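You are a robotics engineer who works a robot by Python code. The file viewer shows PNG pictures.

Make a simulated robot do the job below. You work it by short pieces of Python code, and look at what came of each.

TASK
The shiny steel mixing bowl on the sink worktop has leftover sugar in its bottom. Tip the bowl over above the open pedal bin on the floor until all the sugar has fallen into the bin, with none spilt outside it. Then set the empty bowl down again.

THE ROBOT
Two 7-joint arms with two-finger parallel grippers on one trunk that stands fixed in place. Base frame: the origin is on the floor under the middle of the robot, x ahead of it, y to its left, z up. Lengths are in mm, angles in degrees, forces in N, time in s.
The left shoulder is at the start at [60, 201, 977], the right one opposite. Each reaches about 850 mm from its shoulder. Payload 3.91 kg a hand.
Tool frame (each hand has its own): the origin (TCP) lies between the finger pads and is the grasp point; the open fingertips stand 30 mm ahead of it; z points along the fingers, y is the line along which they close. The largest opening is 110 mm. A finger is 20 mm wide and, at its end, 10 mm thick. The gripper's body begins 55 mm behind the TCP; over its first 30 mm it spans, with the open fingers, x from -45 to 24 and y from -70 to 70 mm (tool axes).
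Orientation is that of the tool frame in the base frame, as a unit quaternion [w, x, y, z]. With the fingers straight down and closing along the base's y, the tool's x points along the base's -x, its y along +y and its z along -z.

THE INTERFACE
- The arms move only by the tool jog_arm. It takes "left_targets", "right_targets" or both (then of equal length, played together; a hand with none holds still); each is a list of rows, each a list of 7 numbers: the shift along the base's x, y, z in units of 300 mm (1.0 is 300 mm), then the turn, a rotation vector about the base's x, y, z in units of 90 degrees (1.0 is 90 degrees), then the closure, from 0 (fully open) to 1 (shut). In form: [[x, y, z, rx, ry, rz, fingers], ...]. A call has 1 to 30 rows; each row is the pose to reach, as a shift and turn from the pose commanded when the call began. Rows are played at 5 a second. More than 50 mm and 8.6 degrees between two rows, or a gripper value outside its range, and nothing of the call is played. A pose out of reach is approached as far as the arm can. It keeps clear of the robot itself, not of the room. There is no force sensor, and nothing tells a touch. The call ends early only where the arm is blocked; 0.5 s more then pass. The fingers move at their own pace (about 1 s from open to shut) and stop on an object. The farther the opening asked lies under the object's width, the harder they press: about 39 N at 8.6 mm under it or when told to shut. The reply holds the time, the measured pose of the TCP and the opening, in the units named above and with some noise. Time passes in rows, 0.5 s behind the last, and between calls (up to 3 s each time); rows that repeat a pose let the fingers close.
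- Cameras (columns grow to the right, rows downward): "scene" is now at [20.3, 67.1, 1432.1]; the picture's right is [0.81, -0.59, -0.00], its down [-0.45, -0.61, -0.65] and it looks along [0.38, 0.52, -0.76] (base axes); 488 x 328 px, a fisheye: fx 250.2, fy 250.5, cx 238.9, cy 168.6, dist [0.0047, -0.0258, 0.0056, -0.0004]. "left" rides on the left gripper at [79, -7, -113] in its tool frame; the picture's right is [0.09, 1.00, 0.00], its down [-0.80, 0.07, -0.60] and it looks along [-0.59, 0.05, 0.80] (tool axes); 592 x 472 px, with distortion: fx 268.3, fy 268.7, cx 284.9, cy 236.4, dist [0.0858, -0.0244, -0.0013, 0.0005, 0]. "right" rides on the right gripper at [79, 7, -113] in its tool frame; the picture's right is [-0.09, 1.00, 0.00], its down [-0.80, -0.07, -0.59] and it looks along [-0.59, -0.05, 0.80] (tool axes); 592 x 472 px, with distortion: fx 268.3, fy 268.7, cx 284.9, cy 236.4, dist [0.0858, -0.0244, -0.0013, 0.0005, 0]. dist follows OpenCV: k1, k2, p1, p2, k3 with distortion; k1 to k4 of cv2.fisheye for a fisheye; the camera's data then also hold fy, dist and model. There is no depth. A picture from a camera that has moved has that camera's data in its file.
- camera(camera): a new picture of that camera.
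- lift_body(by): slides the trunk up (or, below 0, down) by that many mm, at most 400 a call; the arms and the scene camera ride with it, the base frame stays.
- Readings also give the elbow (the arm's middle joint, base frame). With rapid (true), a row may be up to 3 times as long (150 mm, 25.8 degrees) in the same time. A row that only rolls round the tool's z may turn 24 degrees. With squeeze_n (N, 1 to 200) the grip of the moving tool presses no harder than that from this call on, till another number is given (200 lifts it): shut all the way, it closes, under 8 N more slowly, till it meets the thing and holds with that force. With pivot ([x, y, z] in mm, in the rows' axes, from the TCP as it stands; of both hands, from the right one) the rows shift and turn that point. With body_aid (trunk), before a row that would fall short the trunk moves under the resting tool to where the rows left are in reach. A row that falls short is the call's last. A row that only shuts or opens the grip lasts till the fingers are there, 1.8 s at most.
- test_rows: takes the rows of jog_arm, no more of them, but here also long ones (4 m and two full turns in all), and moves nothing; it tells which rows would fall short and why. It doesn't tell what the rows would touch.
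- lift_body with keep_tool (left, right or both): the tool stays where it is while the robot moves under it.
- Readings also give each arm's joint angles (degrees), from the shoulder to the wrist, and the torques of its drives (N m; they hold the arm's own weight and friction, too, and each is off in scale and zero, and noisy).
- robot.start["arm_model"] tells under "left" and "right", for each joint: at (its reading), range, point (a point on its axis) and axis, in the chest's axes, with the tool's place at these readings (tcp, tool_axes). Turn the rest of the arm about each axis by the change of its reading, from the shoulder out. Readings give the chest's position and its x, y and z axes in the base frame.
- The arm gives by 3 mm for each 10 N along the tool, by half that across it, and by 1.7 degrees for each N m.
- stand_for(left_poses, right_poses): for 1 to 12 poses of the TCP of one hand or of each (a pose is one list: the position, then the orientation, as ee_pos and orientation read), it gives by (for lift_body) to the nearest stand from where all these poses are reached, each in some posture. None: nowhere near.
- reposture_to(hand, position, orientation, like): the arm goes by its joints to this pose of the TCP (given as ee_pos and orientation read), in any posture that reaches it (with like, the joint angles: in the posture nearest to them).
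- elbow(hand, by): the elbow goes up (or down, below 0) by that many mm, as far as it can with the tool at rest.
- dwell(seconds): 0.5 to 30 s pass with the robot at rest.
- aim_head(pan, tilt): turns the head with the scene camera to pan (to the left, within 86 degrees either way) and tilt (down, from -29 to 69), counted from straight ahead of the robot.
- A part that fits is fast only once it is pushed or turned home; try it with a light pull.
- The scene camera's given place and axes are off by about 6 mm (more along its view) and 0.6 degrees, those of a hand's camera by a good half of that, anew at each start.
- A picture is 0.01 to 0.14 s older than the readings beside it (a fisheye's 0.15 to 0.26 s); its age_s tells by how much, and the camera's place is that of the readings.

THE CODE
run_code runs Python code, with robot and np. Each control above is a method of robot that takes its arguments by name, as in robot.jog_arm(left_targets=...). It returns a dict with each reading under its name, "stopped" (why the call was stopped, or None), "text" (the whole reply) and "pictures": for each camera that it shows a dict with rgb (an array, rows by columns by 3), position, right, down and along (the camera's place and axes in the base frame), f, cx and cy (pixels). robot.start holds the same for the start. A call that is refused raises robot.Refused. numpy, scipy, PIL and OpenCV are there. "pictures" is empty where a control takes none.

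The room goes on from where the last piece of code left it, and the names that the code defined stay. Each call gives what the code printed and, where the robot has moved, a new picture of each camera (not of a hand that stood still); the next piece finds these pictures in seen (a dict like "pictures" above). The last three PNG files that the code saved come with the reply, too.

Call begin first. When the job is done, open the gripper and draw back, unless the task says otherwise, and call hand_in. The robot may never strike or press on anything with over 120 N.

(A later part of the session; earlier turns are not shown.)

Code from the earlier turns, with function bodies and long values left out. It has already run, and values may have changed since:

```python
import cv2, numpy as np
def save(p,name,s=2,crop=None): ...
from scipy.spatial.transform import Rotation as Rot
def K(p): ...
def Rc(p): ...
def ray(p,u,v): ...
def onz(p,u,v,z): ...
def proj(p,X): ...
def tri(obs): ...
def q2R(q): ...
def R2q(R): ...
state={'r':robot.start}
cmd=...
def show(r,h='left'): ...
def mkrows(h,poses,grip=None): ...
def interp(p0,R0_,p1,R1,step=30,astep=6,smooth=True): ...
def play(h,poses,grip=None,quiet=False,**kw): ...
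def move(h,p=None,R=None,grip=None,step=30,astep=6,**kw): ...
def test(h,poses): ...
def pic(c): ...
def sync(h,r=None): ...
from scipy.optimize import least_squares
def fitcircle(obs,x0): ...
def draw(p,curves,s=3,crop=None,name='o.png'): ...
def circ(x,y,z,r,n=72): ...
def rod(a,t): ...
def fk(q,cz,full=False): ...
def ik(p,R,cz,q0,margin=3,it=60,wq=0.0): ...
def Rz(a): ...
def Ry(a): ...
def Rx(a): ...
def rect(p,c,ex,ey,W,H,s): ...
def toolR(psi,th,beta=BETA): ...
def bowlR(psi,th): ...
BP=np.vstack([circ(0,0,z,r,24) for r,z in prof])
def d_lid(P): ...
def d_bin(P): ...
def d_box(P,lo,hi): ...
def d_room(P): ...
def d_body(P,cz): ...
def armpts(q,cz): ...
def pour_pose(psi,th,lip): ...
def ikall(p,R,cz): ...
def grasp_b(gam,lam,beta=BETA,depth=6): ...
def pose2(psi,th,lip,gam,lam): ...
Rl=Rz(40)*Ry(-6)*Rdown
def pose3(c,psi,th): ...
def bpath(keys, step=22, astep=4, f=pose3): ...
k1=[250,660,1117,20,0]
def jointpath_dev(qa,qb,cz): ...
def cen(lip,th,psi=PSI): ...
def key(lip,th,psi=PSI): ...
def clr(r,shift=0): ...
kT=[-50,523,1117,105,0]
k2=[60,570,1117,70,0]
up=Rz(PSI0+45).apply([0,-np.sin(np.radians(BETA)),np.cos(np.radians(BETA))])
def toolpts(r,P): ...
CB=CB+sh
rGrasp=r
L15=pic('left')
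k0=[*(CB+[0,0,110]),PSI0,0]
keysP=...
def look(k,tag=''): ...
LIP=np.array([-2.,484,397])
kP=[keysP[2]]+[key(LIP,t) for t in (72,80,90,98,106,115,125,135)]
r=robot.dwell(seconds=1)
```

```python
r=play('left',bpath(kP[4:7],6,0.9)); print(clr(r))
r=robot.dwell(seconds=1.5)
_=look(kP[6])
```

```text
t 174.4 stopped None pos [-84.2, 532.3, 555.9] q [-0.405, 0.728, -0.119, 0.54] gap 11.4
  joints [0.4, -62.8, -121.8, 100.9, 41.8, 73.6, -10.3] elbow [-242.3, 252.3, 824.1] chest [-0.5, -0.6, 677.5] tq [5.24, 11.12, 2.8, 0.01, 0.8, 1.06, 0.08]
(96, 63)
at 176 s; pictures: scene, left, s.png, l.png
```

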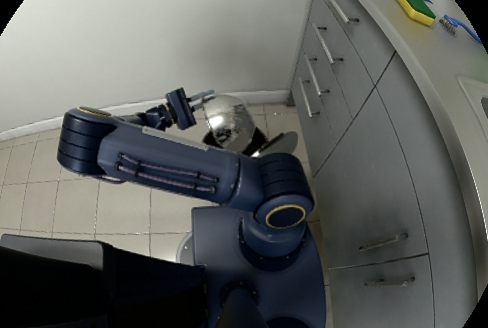

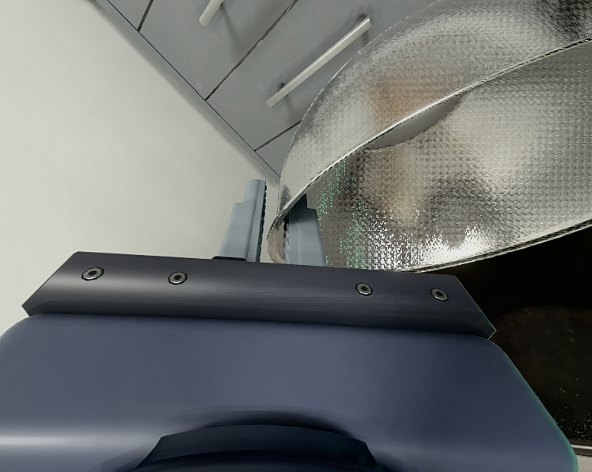

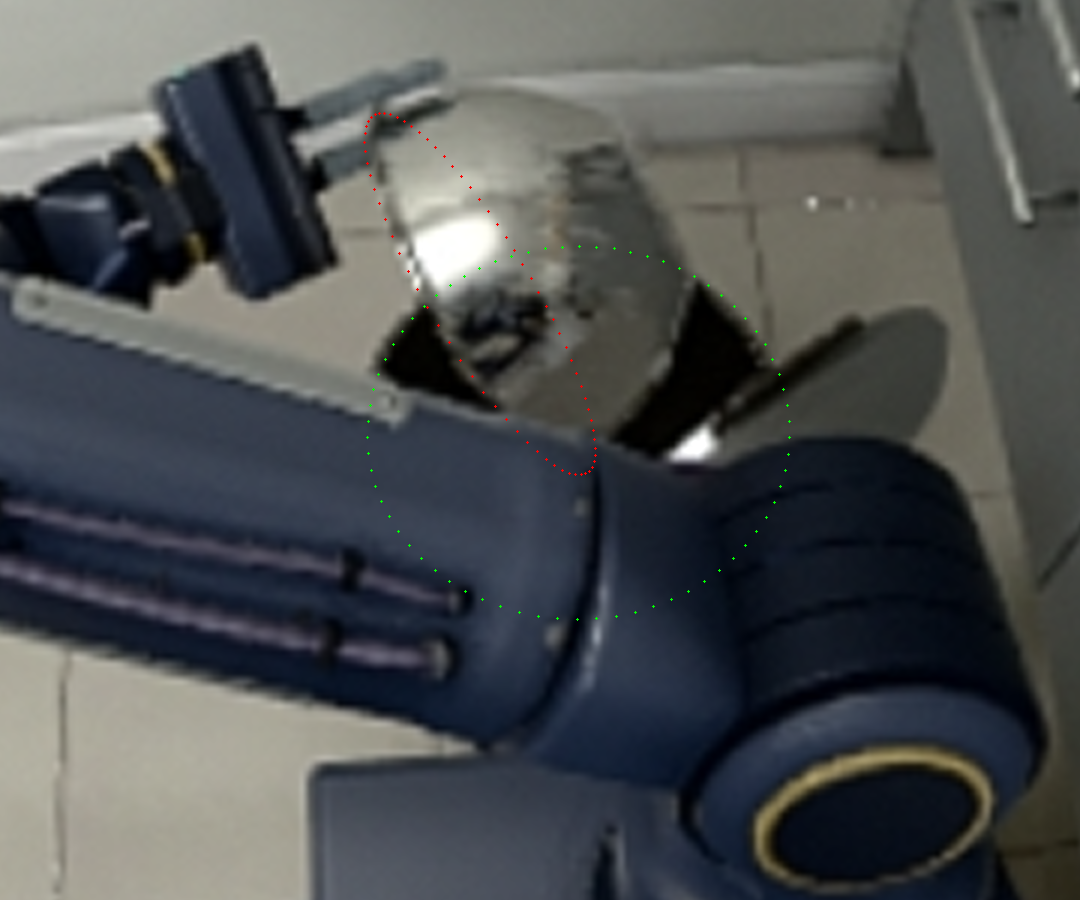

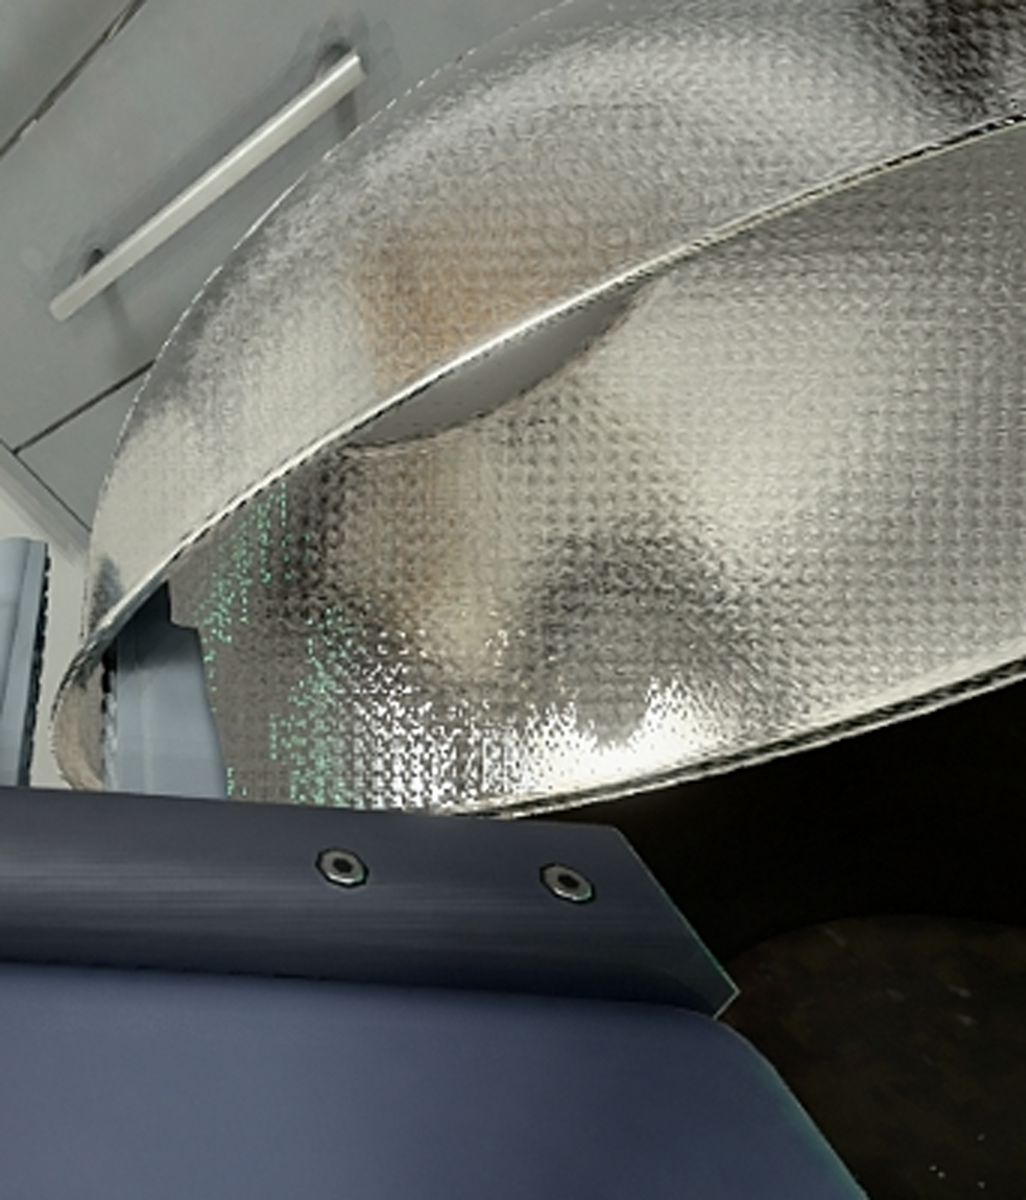

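```python
r=play('left',bpath(kP[6:9],8,1.6)); print(clr(r))
p,R=pose3(kP[8][:3],kP[8][3],kP[8][4])
r=play('left',[(p+[0,0,z],R) for z in (10,0,10,0,10,0,0)])
r=robot.dwell(seconds=1.5)
_=look(kP[8])
```

```text
t 180.2 stopped None pos [-131.1, 519.6, 524.7] q [-0.454, 0.608, -0.073, 0.647] gap 11.4
  joints [-3.9, -80.5, -124.7, 85.8, 41.0, 91.2, -6.9] elbow [-272.6, 242.1, 721.5] chest [-0.6, -0.6, 677.3] tq [6.5, 13.17, 3.27, 0.32, 0.77, 1.17, 0.16]
(77, 55)
t 181.9 stopped None pos [-131.0, 519.2, 524.4] q [-0.453, 0.608, -0.074, 0.648] gap 11.4
  joints [-4.1, -80.2, -125.1, 86.0, 41.4, 91.4, -7.3] elbow [-273.3, 243.8, 724.1] chest [-0.6, -0.6, 676.9] tq [5.91, 12.7, 3.1, 0.31, 0.72, 1.15, 0.15]
at 183 s; pictures: scene, left, s.png, l.png
```

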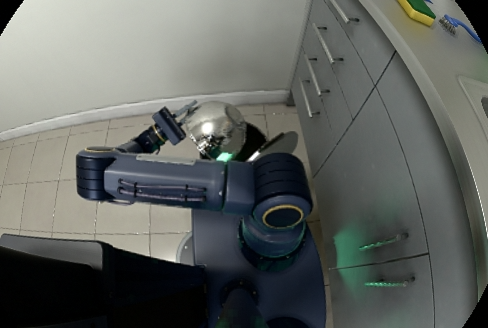

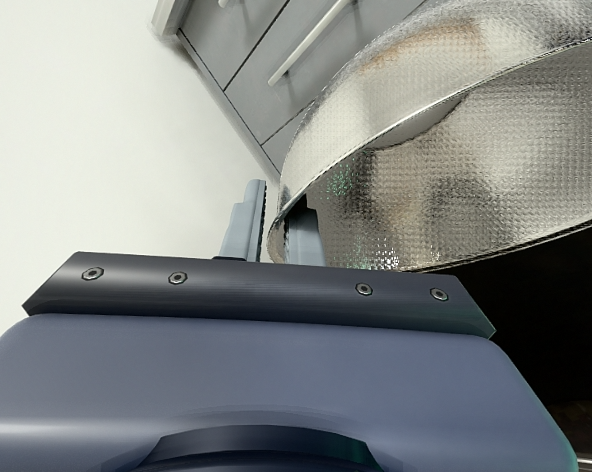

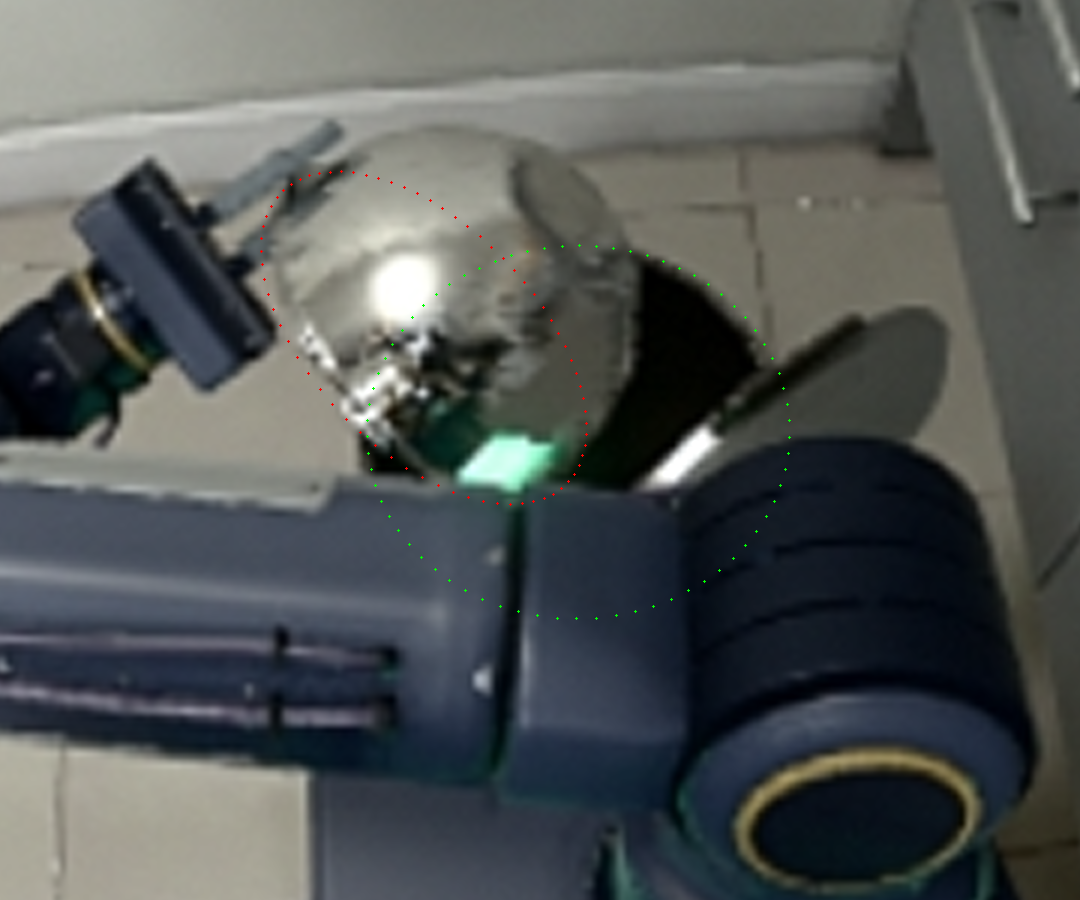

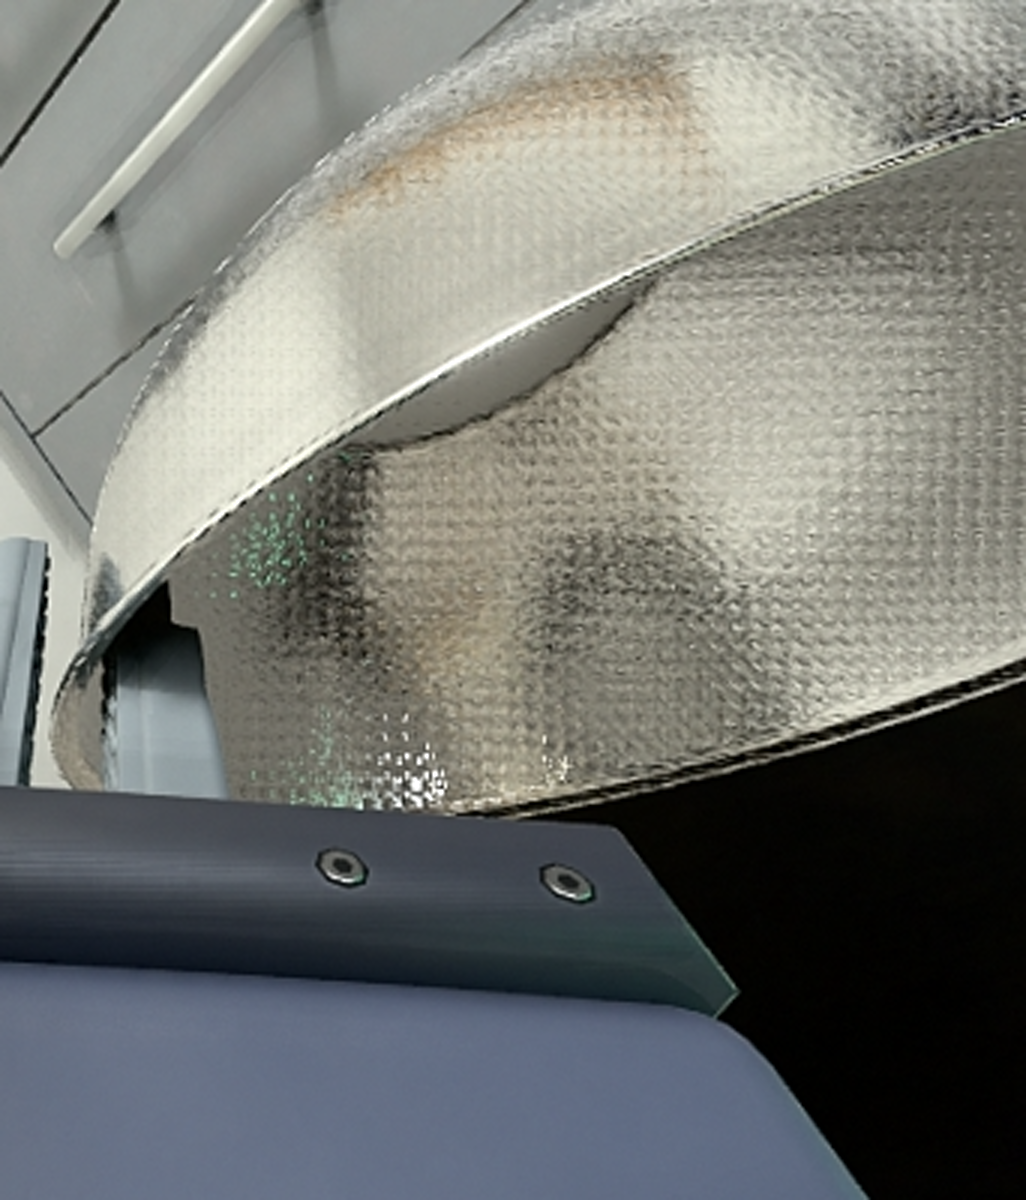

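```python
back=kP[::-1]+[keysP[1],keysP[0]]
segs=[back[0:4],back[3:9],back[8:10],back[9:11]]
for sg in segs:
    r=play('left',bpath(sg,14,2.8)); print('th',sg[-1][4],clr(r))
    if np.linalg.norm(np.array(r['left_ee_pos'])-cmd['left'][0])>8 or clr(r)[0]<40: break
r=robot.dwell(seconds=0.5);state['r']=r
S=pic('scene');L=pic('left');save(S,'s.png',6,(140,25,320,215));save(L,'l.png',2)
```

```text
t 187.2 stopped None pos [-57.2, 539.6, 563.6] q [-0.381, 0.774, -0.137, 0.486] gap 11.4
  joints [1.5, -54.4, -119.6, 107.0, 44.0, 65.8, -11.3] elbow [-216.7, 262.4, 864.3] chest [-0.2, -0.5, 678.1] tq [4.99, 10.21, 3.1, -0.74, 0.8, 1.12, 0.16]
th 106 (102, 71)
t 193.1 stopped None pos [60.4, 591.3, 576.3] q [-0.201, 0.943, -0.23, 0.131] gap 11.3
  joints [-12.4, -5.7, -112.8, 116.6, 42.3, 33.9, 16.7] elbow [27.8, 325.0, 990.9] chest [-0.6, -0.2, 677.8] tq [1.26, 2.98, -0.46, -4.35, 0.21, 0.08, -0.07]
th 55 (116, 171)
t 196.1 stopped None pos [83.8, 620.2, 595.0] q [-0.096, 0.96, -0.257, -0.054] gap 11.3
  joints [-38.3, -6.1, -117.9, 105.7, -20.4, 41.2, 81.0] elbow [31.2, 336.9, 988.5] chest [-0.6, -0.1, 677.8] tq [0.57, 6.94, 0.17, -4.47, -0.06, -0.11, -0.16]
th 30 (69, 183)
t 199.8 stopped None pos [-1.2, 607.5, 672.5] q [0.038, 0.92, -0.278, -0.274] gap 11.3
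  joints [-37.6, -0.8, -118.2, 98.2, -39.8, 67.1, 82.7] elbow [56.8, 320.6, 994.0] chest [-0.5, -0.1, 677.8] tq [0.32, 5.48, -0.73, -5.44, -0.61, 0.29, -0.18]
th 0 (102, 185)
at 200 s; pictures: scene, left, s.png, l.png
```

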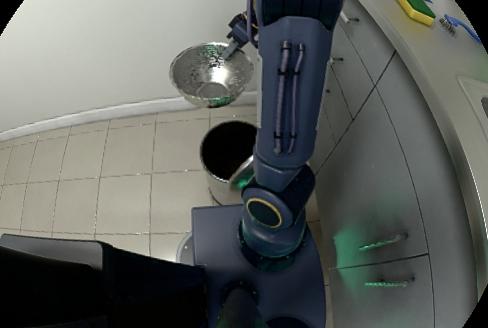

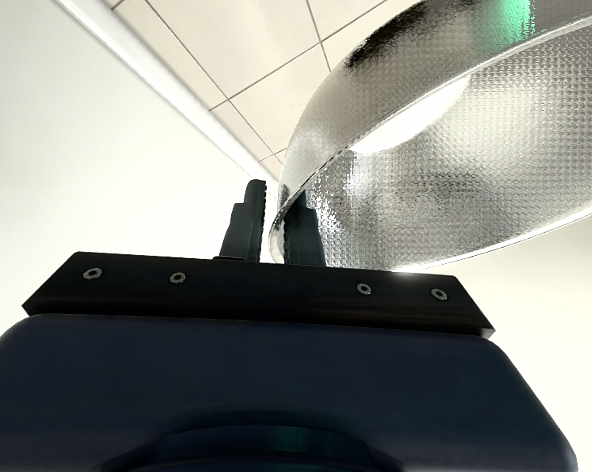

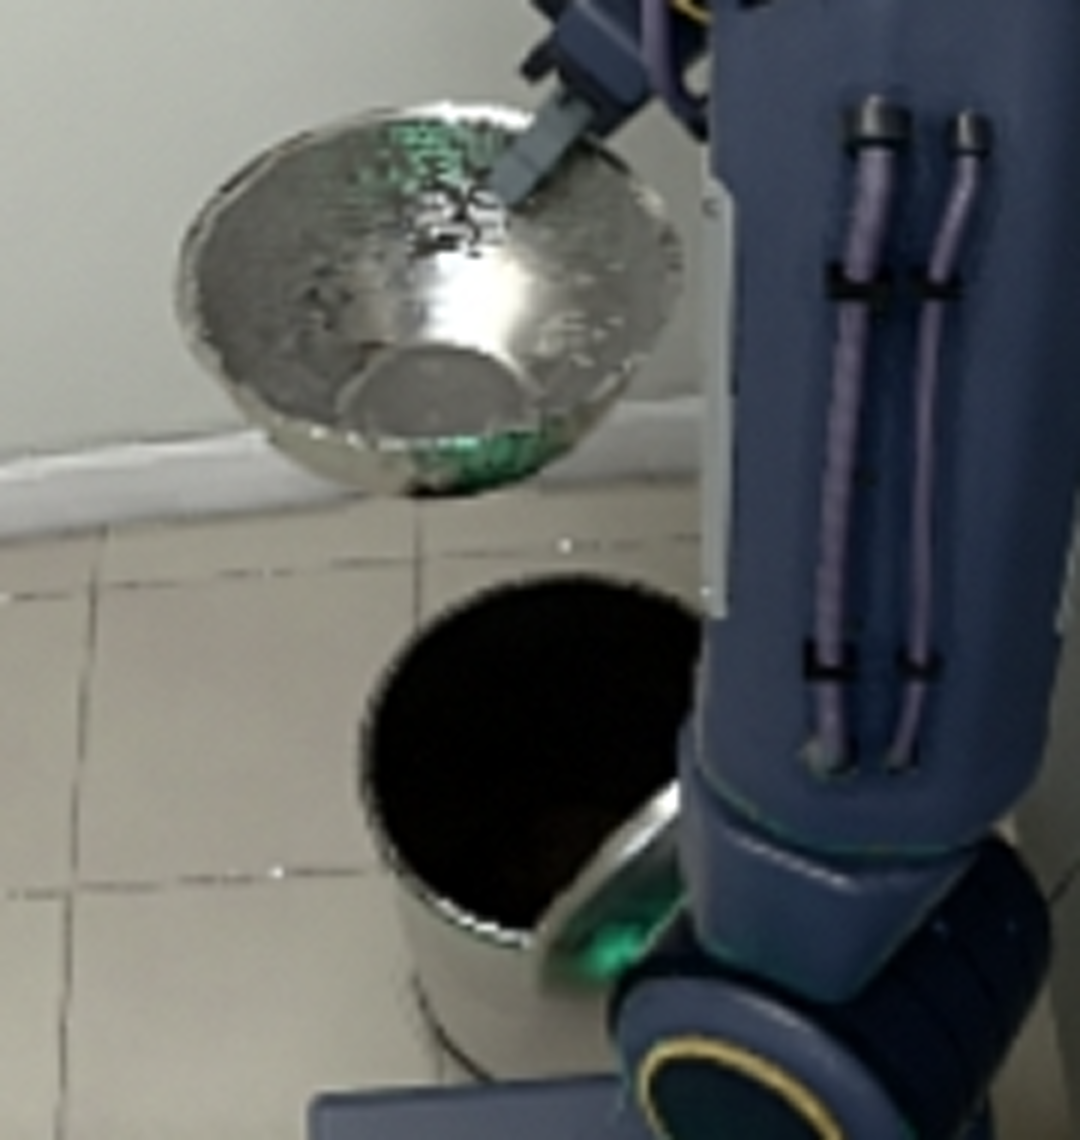

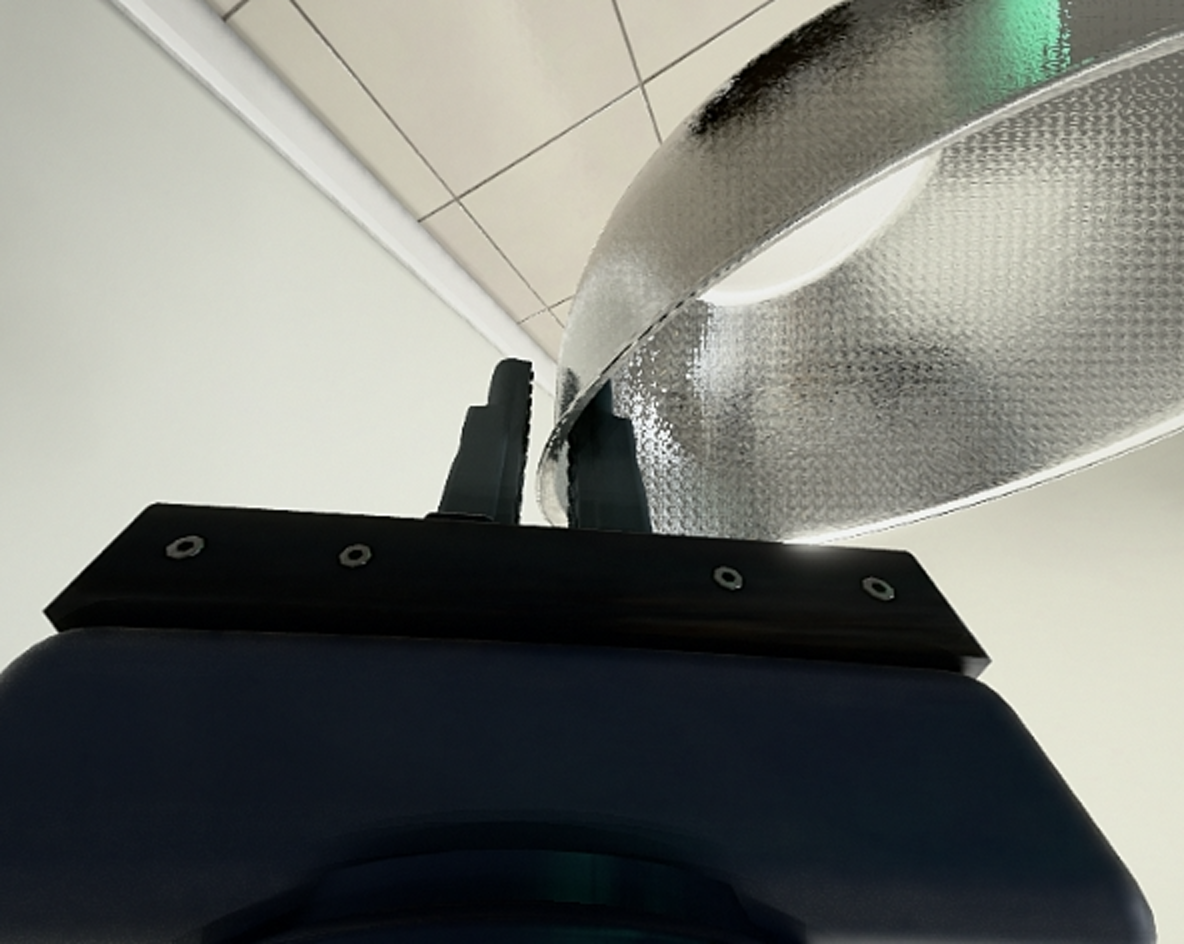

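```python
r=robot.lift_body(by=220); r=robot.lift_body(by=220); state['r']=r; show(r); sync('left'); sync('right')
r=move('left',*pose3(kT[:3],kT[3],kT[4]))
t=test('left',[pose3(k[:3],k[3],k[4]) for k in (k2,k1,k0)])
if 'every row' in t['text']:
    for a,b in ((kT,k2),(k2,k1),(k1,k0)):
        r=play('left',bpath([a,b],25,4.5))
        if r['left_finger_gap']<9 or np.linalg.norm(np.array(r['left_ee_pos'])-cmd['left'][0])>8: break
r=robot.aim_head(pan=55,tilt=45); state['r']=r
L20=pic('left'); r20=r
save(L20,'a.png',4,(260,0,592,290)); save(L15,'b.png',4,(260,0,592,290))
```

```text
t 206.8 stopped None pos [-2.1, 608.6, 1113.4] q [0.037, 0.92, -0.278, -0.274] gap 11.3
  joints [-37.6, -0.5, -118.6, 97.9, -39.3, 67.1, 82.1] elbow [54.1, 316.0, 1433.1] chest [-1.0, 0.7, 1115.8] tq [0.84, 6.07, -0.68, -5.78, -0.58, 0.34, -0.22]
t 207.3 stopped None pos [0.5, 606.5, 1110.8] q [0.039, 0.919, -0.279, -0.277] gap 11.3
  joints [-38.1, -1.1, -118.1, 98.2, -40.4, 67.8, 83.3] elbow [54.2, 321.9, 1428.7] chest [-1.1, 0.8, 1115.9] tq [-0.08, 6.09, -0.81, -5.48, -0.68, 0.36, -0.18]
every row is in reach
t 210.0 stopped None pos [147.4, 610.6, 1108.3] q [-0.044, 0.793, -0.542, -0.276] gap 10.8
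  joints [-48.3, -1.9, -103.3, 102.4, -51.6, 64.5, 78.6] elbow [54.8, 323.8, 1431.0] chest [0.7, 0.3, 1116.3] tq [-0.76, 5.59, 0.57, -5.26, -0.5, 0.35, -0.23]
t 214.1 stopped None pos [338.6, 617.7, 1111.3] q [0.16, -0.49, 0.824, 0.233] gap 10.8
  joints [-81.9, -22.7, -103.9, 94.6, -76.0, 67.0, 58.1] elbow [43.3, 432.7, 1366.7] chest [1.1, 0.4, 1116.6] tq [-2.09, 10.9, 2.61, -3.94, -0.7, 0.05, -0.16]
t 217.9 stopped None pos [511.5, 614.8, 1109.7] q [0.237, -0.136, 0.949, 0.156] gap 10.8
  joints [-104.9, -42.9, -103.9, 71.8, -80.6, 64.2, 12.2] elbow [120.2, 496.3, 1274.4] chest [0.4, 0.9, 1117.2] tq [-3.42, 14.97, 4.3, -3.3, -0.45, -0.45, -0.23]
at 219 s; pictures: scene, right, left, a.png, b.png
```

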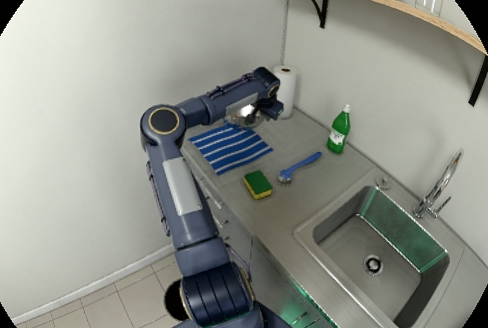

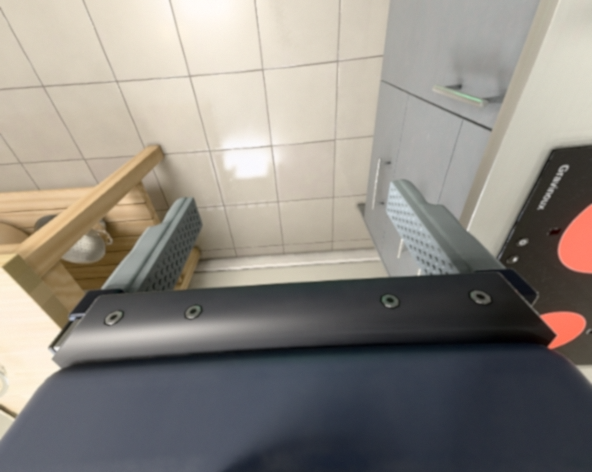

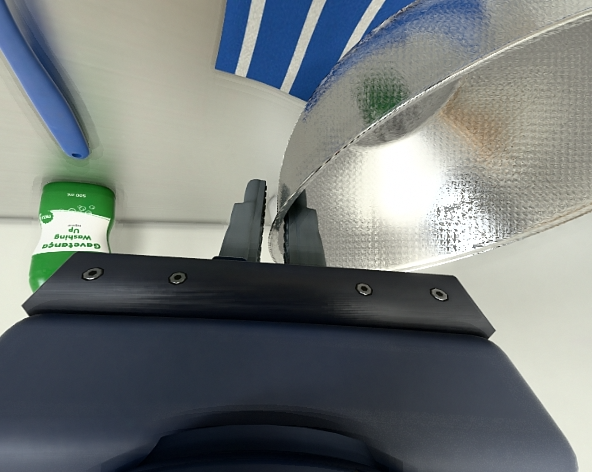

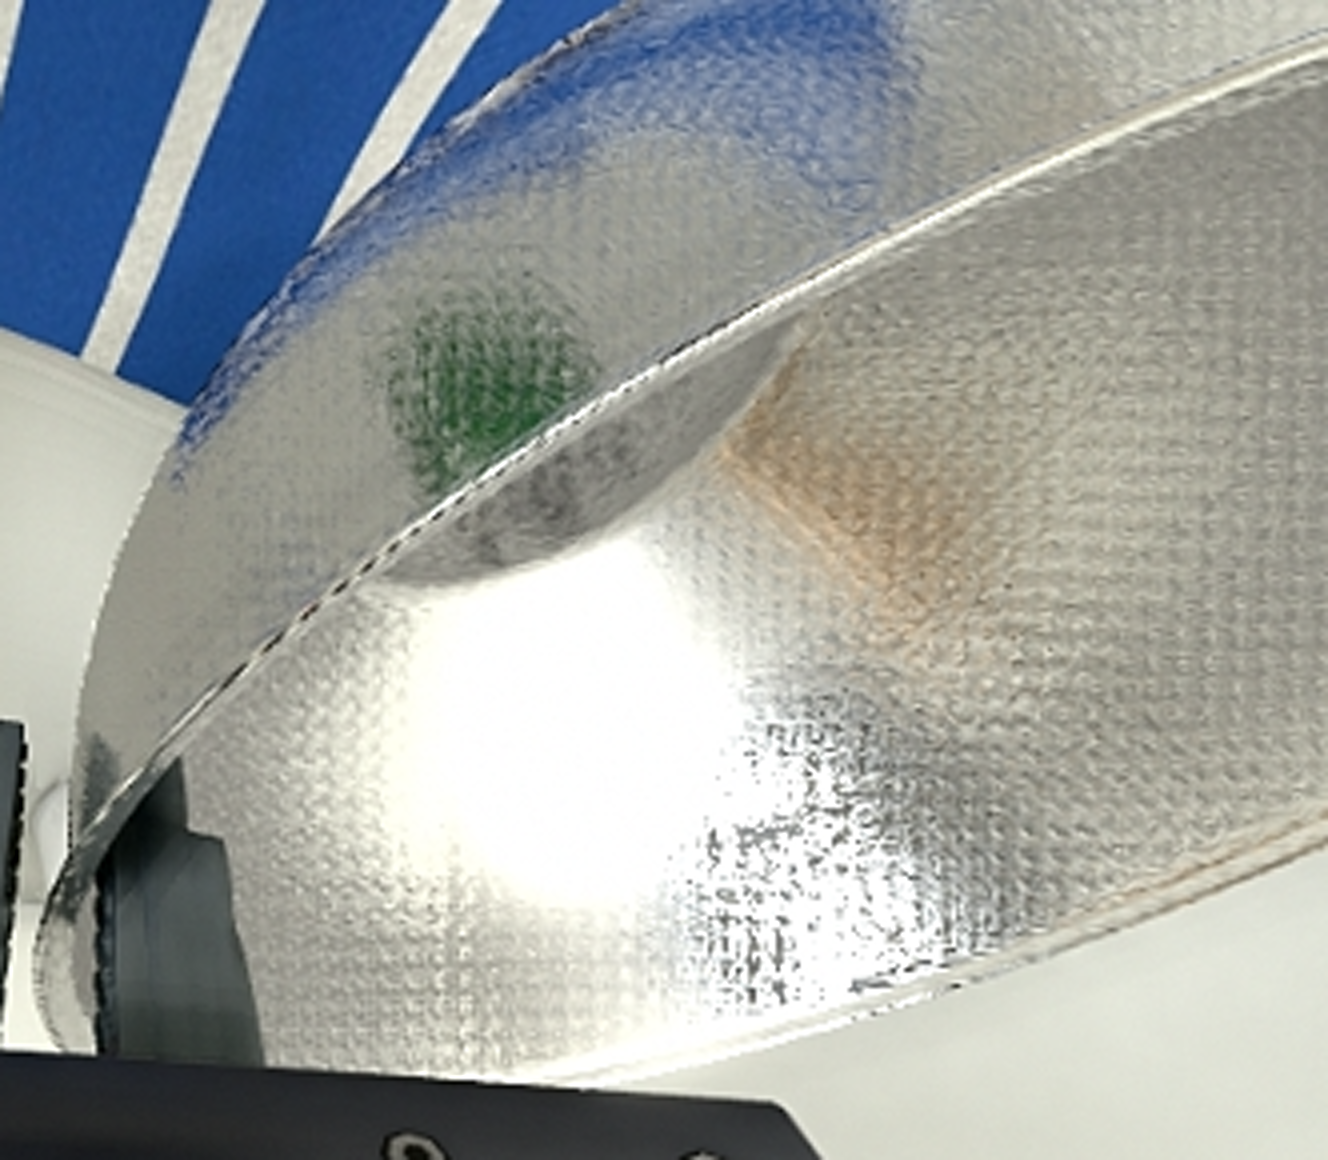

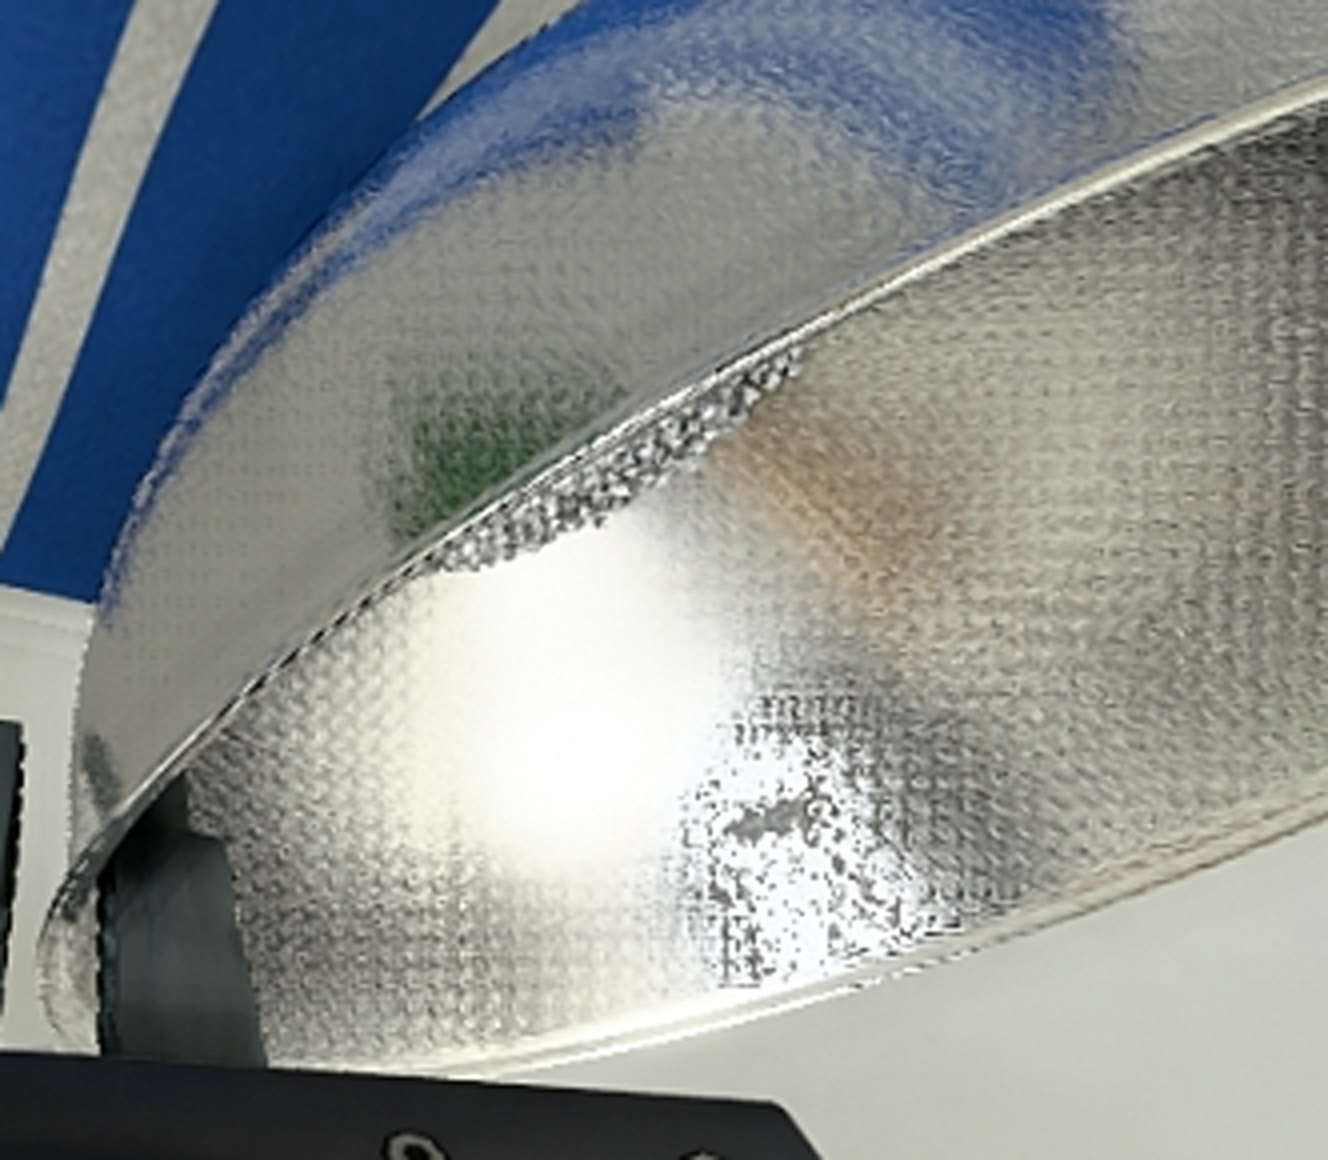

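```python
def fitrim(p,pts,c0):
    def res(x):
        n=Rot.from_rotvec([x[3],x[4],0],degrees=True).apply([0,0,1.]);o=[]
        for u,v in pts:
            d=ray(p,u,v);X=p['position']+d*((x[:3]-p['position'])@n)/(d@n);o.append(np.linalg.norm(X-x[:3])-103.3)
        return o
    s=least_squares(res,np.r_[c0,0,0]);return s.x,np.round(s.fun,1)
pa=np.array([(33,950),(60,880),(150,765),(300,615),(450,495),(650,368),(850,250),(1050,150),(1300,35),(1320,850),(1100,940),(900,1010),(700,1062),(55,1045)])/4+[260,0]-.375
pb=np.array([(38,960),(65,885),(150,785),(300,645),(450,530),(650,400),(850,288),(1050,190),(1300,80),(1320,828),(1100,912),(900,982),(700,1037),(58,1045)])/4+[260,0]-.375
print(fitrim(L20,pa,CB+[0,0,110]));print(fitrim(L15,pb,CB+[0,0,25]))
print(r20['left_ee_pos'],r20['left_orientation'],rGrasp['left_orientation'])
```

```text
(array([ 484.66,  705.43, 1116.58,    2.29,   -2.5 ]), array([ 0.5,  0.1, -0.9, -0.3,  0.1, -0.2,  0.1,  0. ,  0.6, -0.8,  0. ,  1.9, -1.4,  0.3]))
(array([ 479.98,  705.12, 1032.83,    0.08,   -0.32]), array([-0. ,  0.3, -0.6, -0.2,  0.2,  0.3,  0.2, -0.1, -0.1,  0.4, -1.2,  1.2, -0.5,  0.1]))
[511.5, 614.9, 1109.8] [0.237, -0.136, 0.949, 0.156] [0.233, -0.141, 0.95, 0.152]
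at 219 s; pictures: none, as the robot has not moved
```

```python
Rset=Rot.from_rotvec([-2.2,2.2,0],degrees=True)*q2R(r20['left_orientation'])
# the commanded pose differs a little from the measured one under load
dp=cmd['left'][0]-np.array(r20['left_ee_pos']); dR=cmd['left'][1]*q2R(r20['left_orientation']).inv(); print(dp,dR.as_rotvec(degrees=True))
Rcmd=dR*Rset
pset=np.array([507.5,615.5,1001.4])
r=move('left',pset+[dp[0],dp[1],25],Rcmd,step=12)
for z in (12,7,4):
    r=move('left',pset+[dp[0],dp[1],z],Rcmd,step=3)
L21=pic('left'); save(L21,'a.png',2)
```

```text
[-0.71  1.12  1.2 ] [-0.51  0.24  0.13]
t 221.8 stopped None pos [508.1, 615.7, 1026.2] q [0.214, -0.138, 0.957, 0.139] gap 10.8
  joints [-104.4, -49.1, -108.5, 75.1, -84.6, 59.7, 15.3] elbow [124.6, 510.4, 1239.3] chest [0.4, 0.9, 1117.2] tq [-3.22, 15.7, 4.93, -2.43, -0.53, -0.52, -0.07]
t 223.2 stopped None pos [506.6, 617.6, 1013.3] q [0.213, -0.139, 0.957, 0.139] gap 10.8
  joints [-104.1, -50.1, -109.2, 75.8, -85.7, 58.5, 16.2] elbow [123.6, 513.2, 1236.2] chest [0.4, 0.9, 1117.2] tq [-3.81, 15.49, 4.6, -1.84, -0.47, -0.57, -0.14]
t 224.0 stopped None pos [505.6, 615.4, 1007.8] q [0.213, -0.139, 0.957, 0.139] gap 10.8
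  joints [-104.1, -50.5, -109.6, 76.2, -86.3, 58.0, 16.7] elbow [124.1, 512.4, 1234.0] chest [0.5, 0.9, 1117.2] tq [-3.37, 15.7, 4.8, -2.18, -0.35, -0.5, -0.22]
t 224.9 stopped None pos [508.5, 615.2, 1004.8] q [0.213, -0.139, 0.957, 0.139] gap 10.8
  joints [-104.3, -50.8, -109.9, 76.1, -86.6, 57.8, 16.9] elbow [125.4, 511.9, 1231.8] chest [0.5, 0.9, 1117.2] tq [-3.4, 16.02, 4.02, -1.84, -0.55, -0.54, -0.09]
at 225 s; pictures: scene, left, a.png
```

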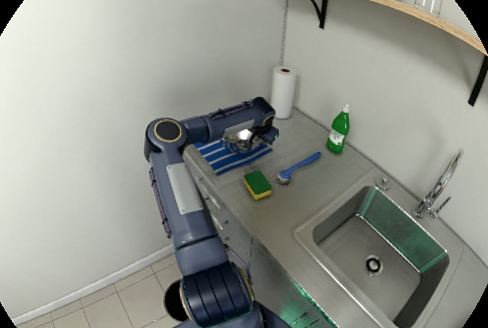

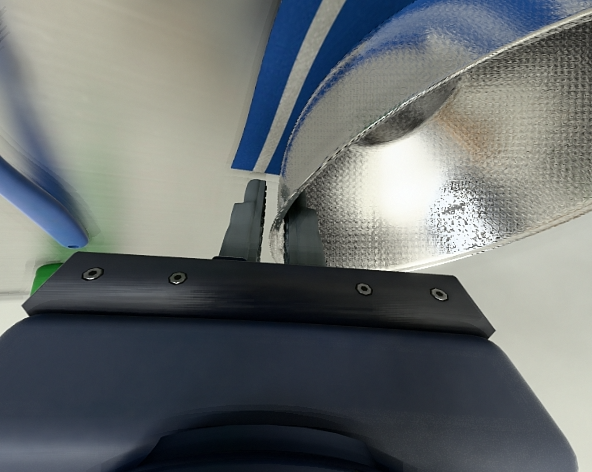

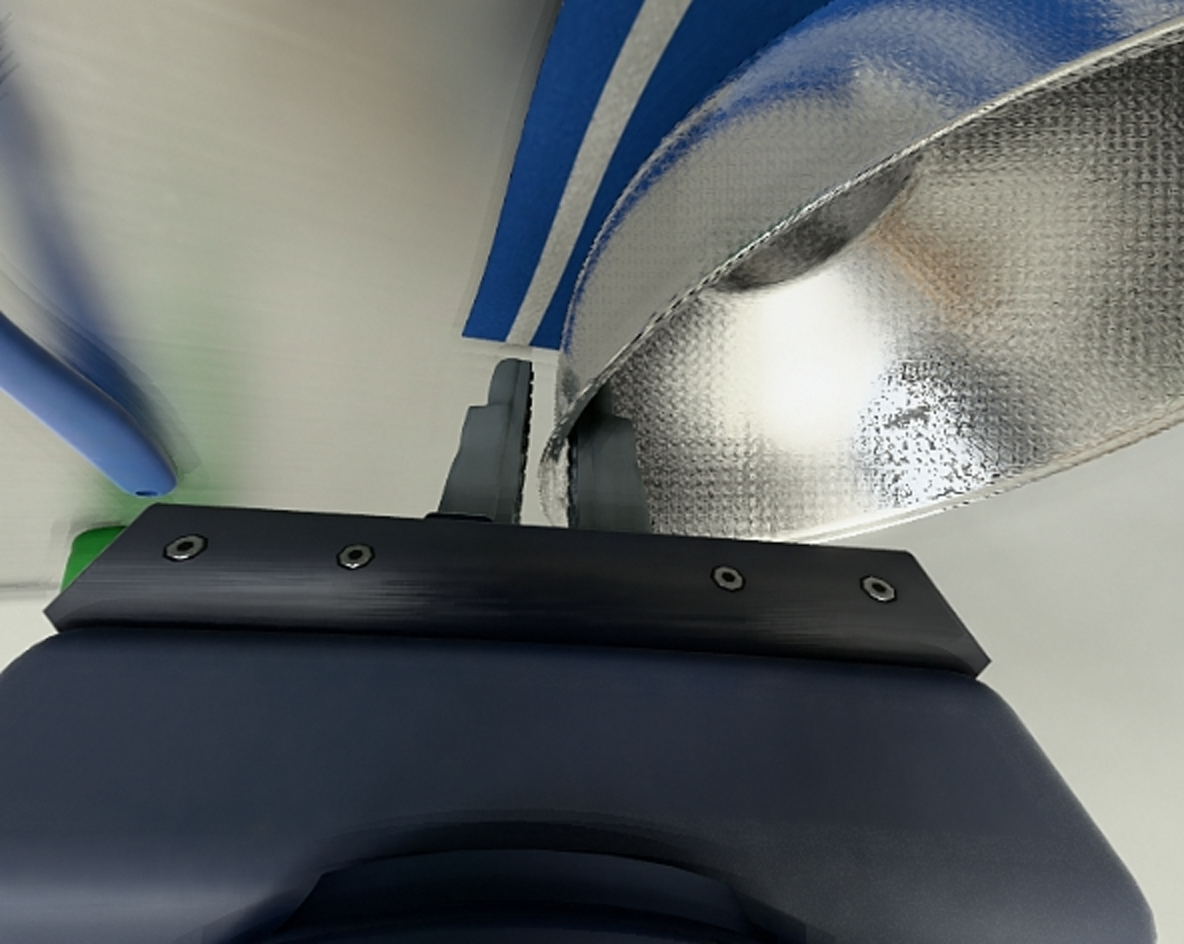

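```python
for z in (2,0,-2,-4,-6):
    r=move('left',pset+[dp[0],dp[1],z],Rcmd,step=3,quiet=True)
    tq=np.mean([r['left_joint torques']]+[robot.dwell(seconds=0.5)['left_joint torques'] for _ in range(2)],0)
    print(z,r['left_ee_pos'],r['left_finger_gap'],tq)
    if tq[1]<14.2: break
L22=pic('left'); save(L22,'a.png',2)
```

```text
2 [506.7, 614.9, 1002.7] 10.8 [-3.46 15.1   4.34 -2.19 -0.5  -0.49 -0.19]
0 [505.9, 614.6, 1002.7] 10.8 [-3.22 14.4   3.62 -1.61 -0.19 -0.29 -0.06]
-2 [507.5, 614.6, 1000.9] 10.8 [-2.82 13.39  3.21 -1.61 -0.16 -0.28 -0.03]
at 229 s; pictures: scene, left, a.png
```

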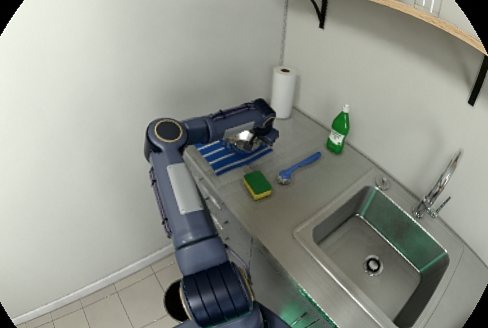

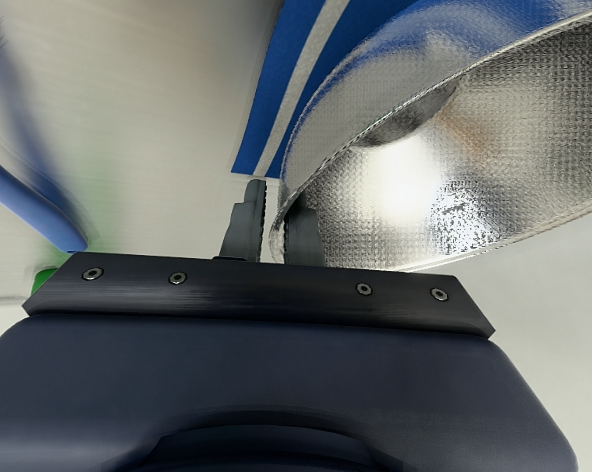

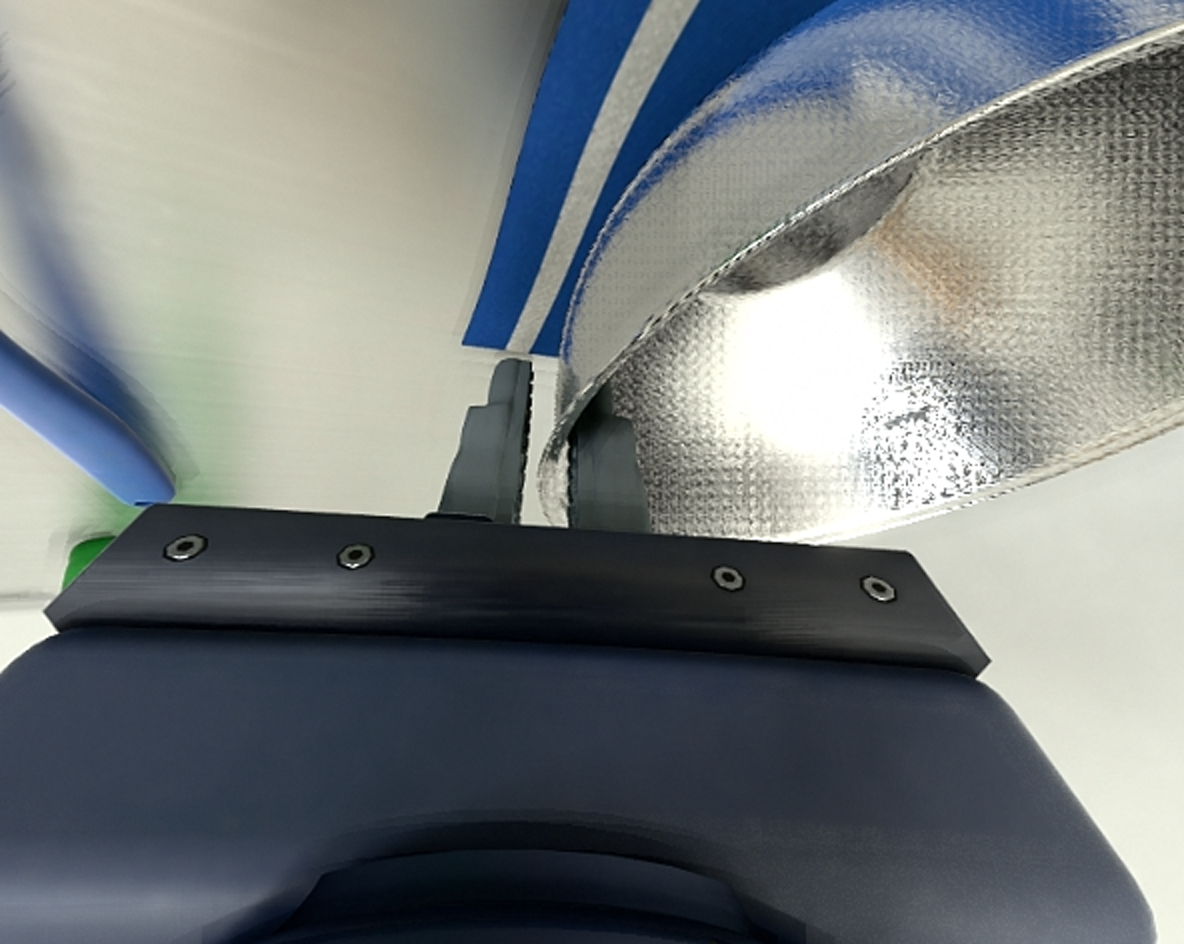

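```python
p,R=cmd['left'][0],cmd['left'][1]
r=play('left',[(p,R,g) for g in (0.93,0.88,0.84,0.78,0.7,0.62,0.545,0.545,0.545)])
assert r['left_finger_gap']>45
r=move('left',p+up*60,R,step=12)
r=move('left',p+up*60+[0,0,45],R,step=20,grip=0.0)
w=[([450,675,1090],Rl)]
t=test('left',w)
if 'every row' in t['text']: r=move('left',*w[0])
r=robot.dwell(seconds=1); state['r']=r
L23=pic('left'); draw(L23,[circ(479.5,702,1007,103.3)],4,(140,20,440,280),'a.png'); save(L23,'b.png',10,(230,90,350,200))
```

```text
t 232.6 stopped None pos [506.9, 615.5, 999.5] q [0.215, -0.139, 0.957, 0.139] gap 50.0
  joints [-104.1, -51.3, -110.2, 76.4, -87.2, 57.0, 17.5] elbow [126.0, 515.6, 1227.9] chest [0.4, 0.8, 1117.2] tq [-3.55, 14.49, 4.47, -1.71, -0.25, -0.38, -0.08]
t 234.5 stopped None pos [511.3, 604.1, 1056.0] q [0.216, -0.139, 0.956, 0.139] gap 50.0
  joints [-105.4, -46.5, -106.8, 75.0, -82.6, 62.5, 15.7] elbow [124.6, 505.3, 1252.8] chest [0.4, 0.7, 1117.2] tq [-2.87, 15.1, 4.31, -2.09, -0.18, -0.36, -0.14]
t 235.7 stopped None pos [511.0, 602.6, 1103.0] q [0.216, -0.141, 0.956, 0.138] gap 109.7
  joints [-106.4, -43.4, -104.3, 71.3, -79.0, 67.1, 12.2] elbow [125.5, 495.1, 1273.0] chest [0.3, 0.7, 1117.2] tq [-3.06, 14.46, 3.76, -2.54, -0.14, -0.35, -0.11]
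every row is in reach
t 237.9 stopped None pos [448.2, 674.7, 1088.7] q [0.05, -0.341, 0.938, 0.018] gap 109.7
  joints [-115.3, -50.7, -109.8, 37.2, -69.8, 94.2, 7.8] elbow [174.1, 497.7, 1238.3] chest [0.3, 0.9, 1117.2] tq [-3.83, 16.54, 2.01, -1.46, 0.08, -0.1, -0.08]
at 239 s; pictures: scene, left, a.png, b.png
```

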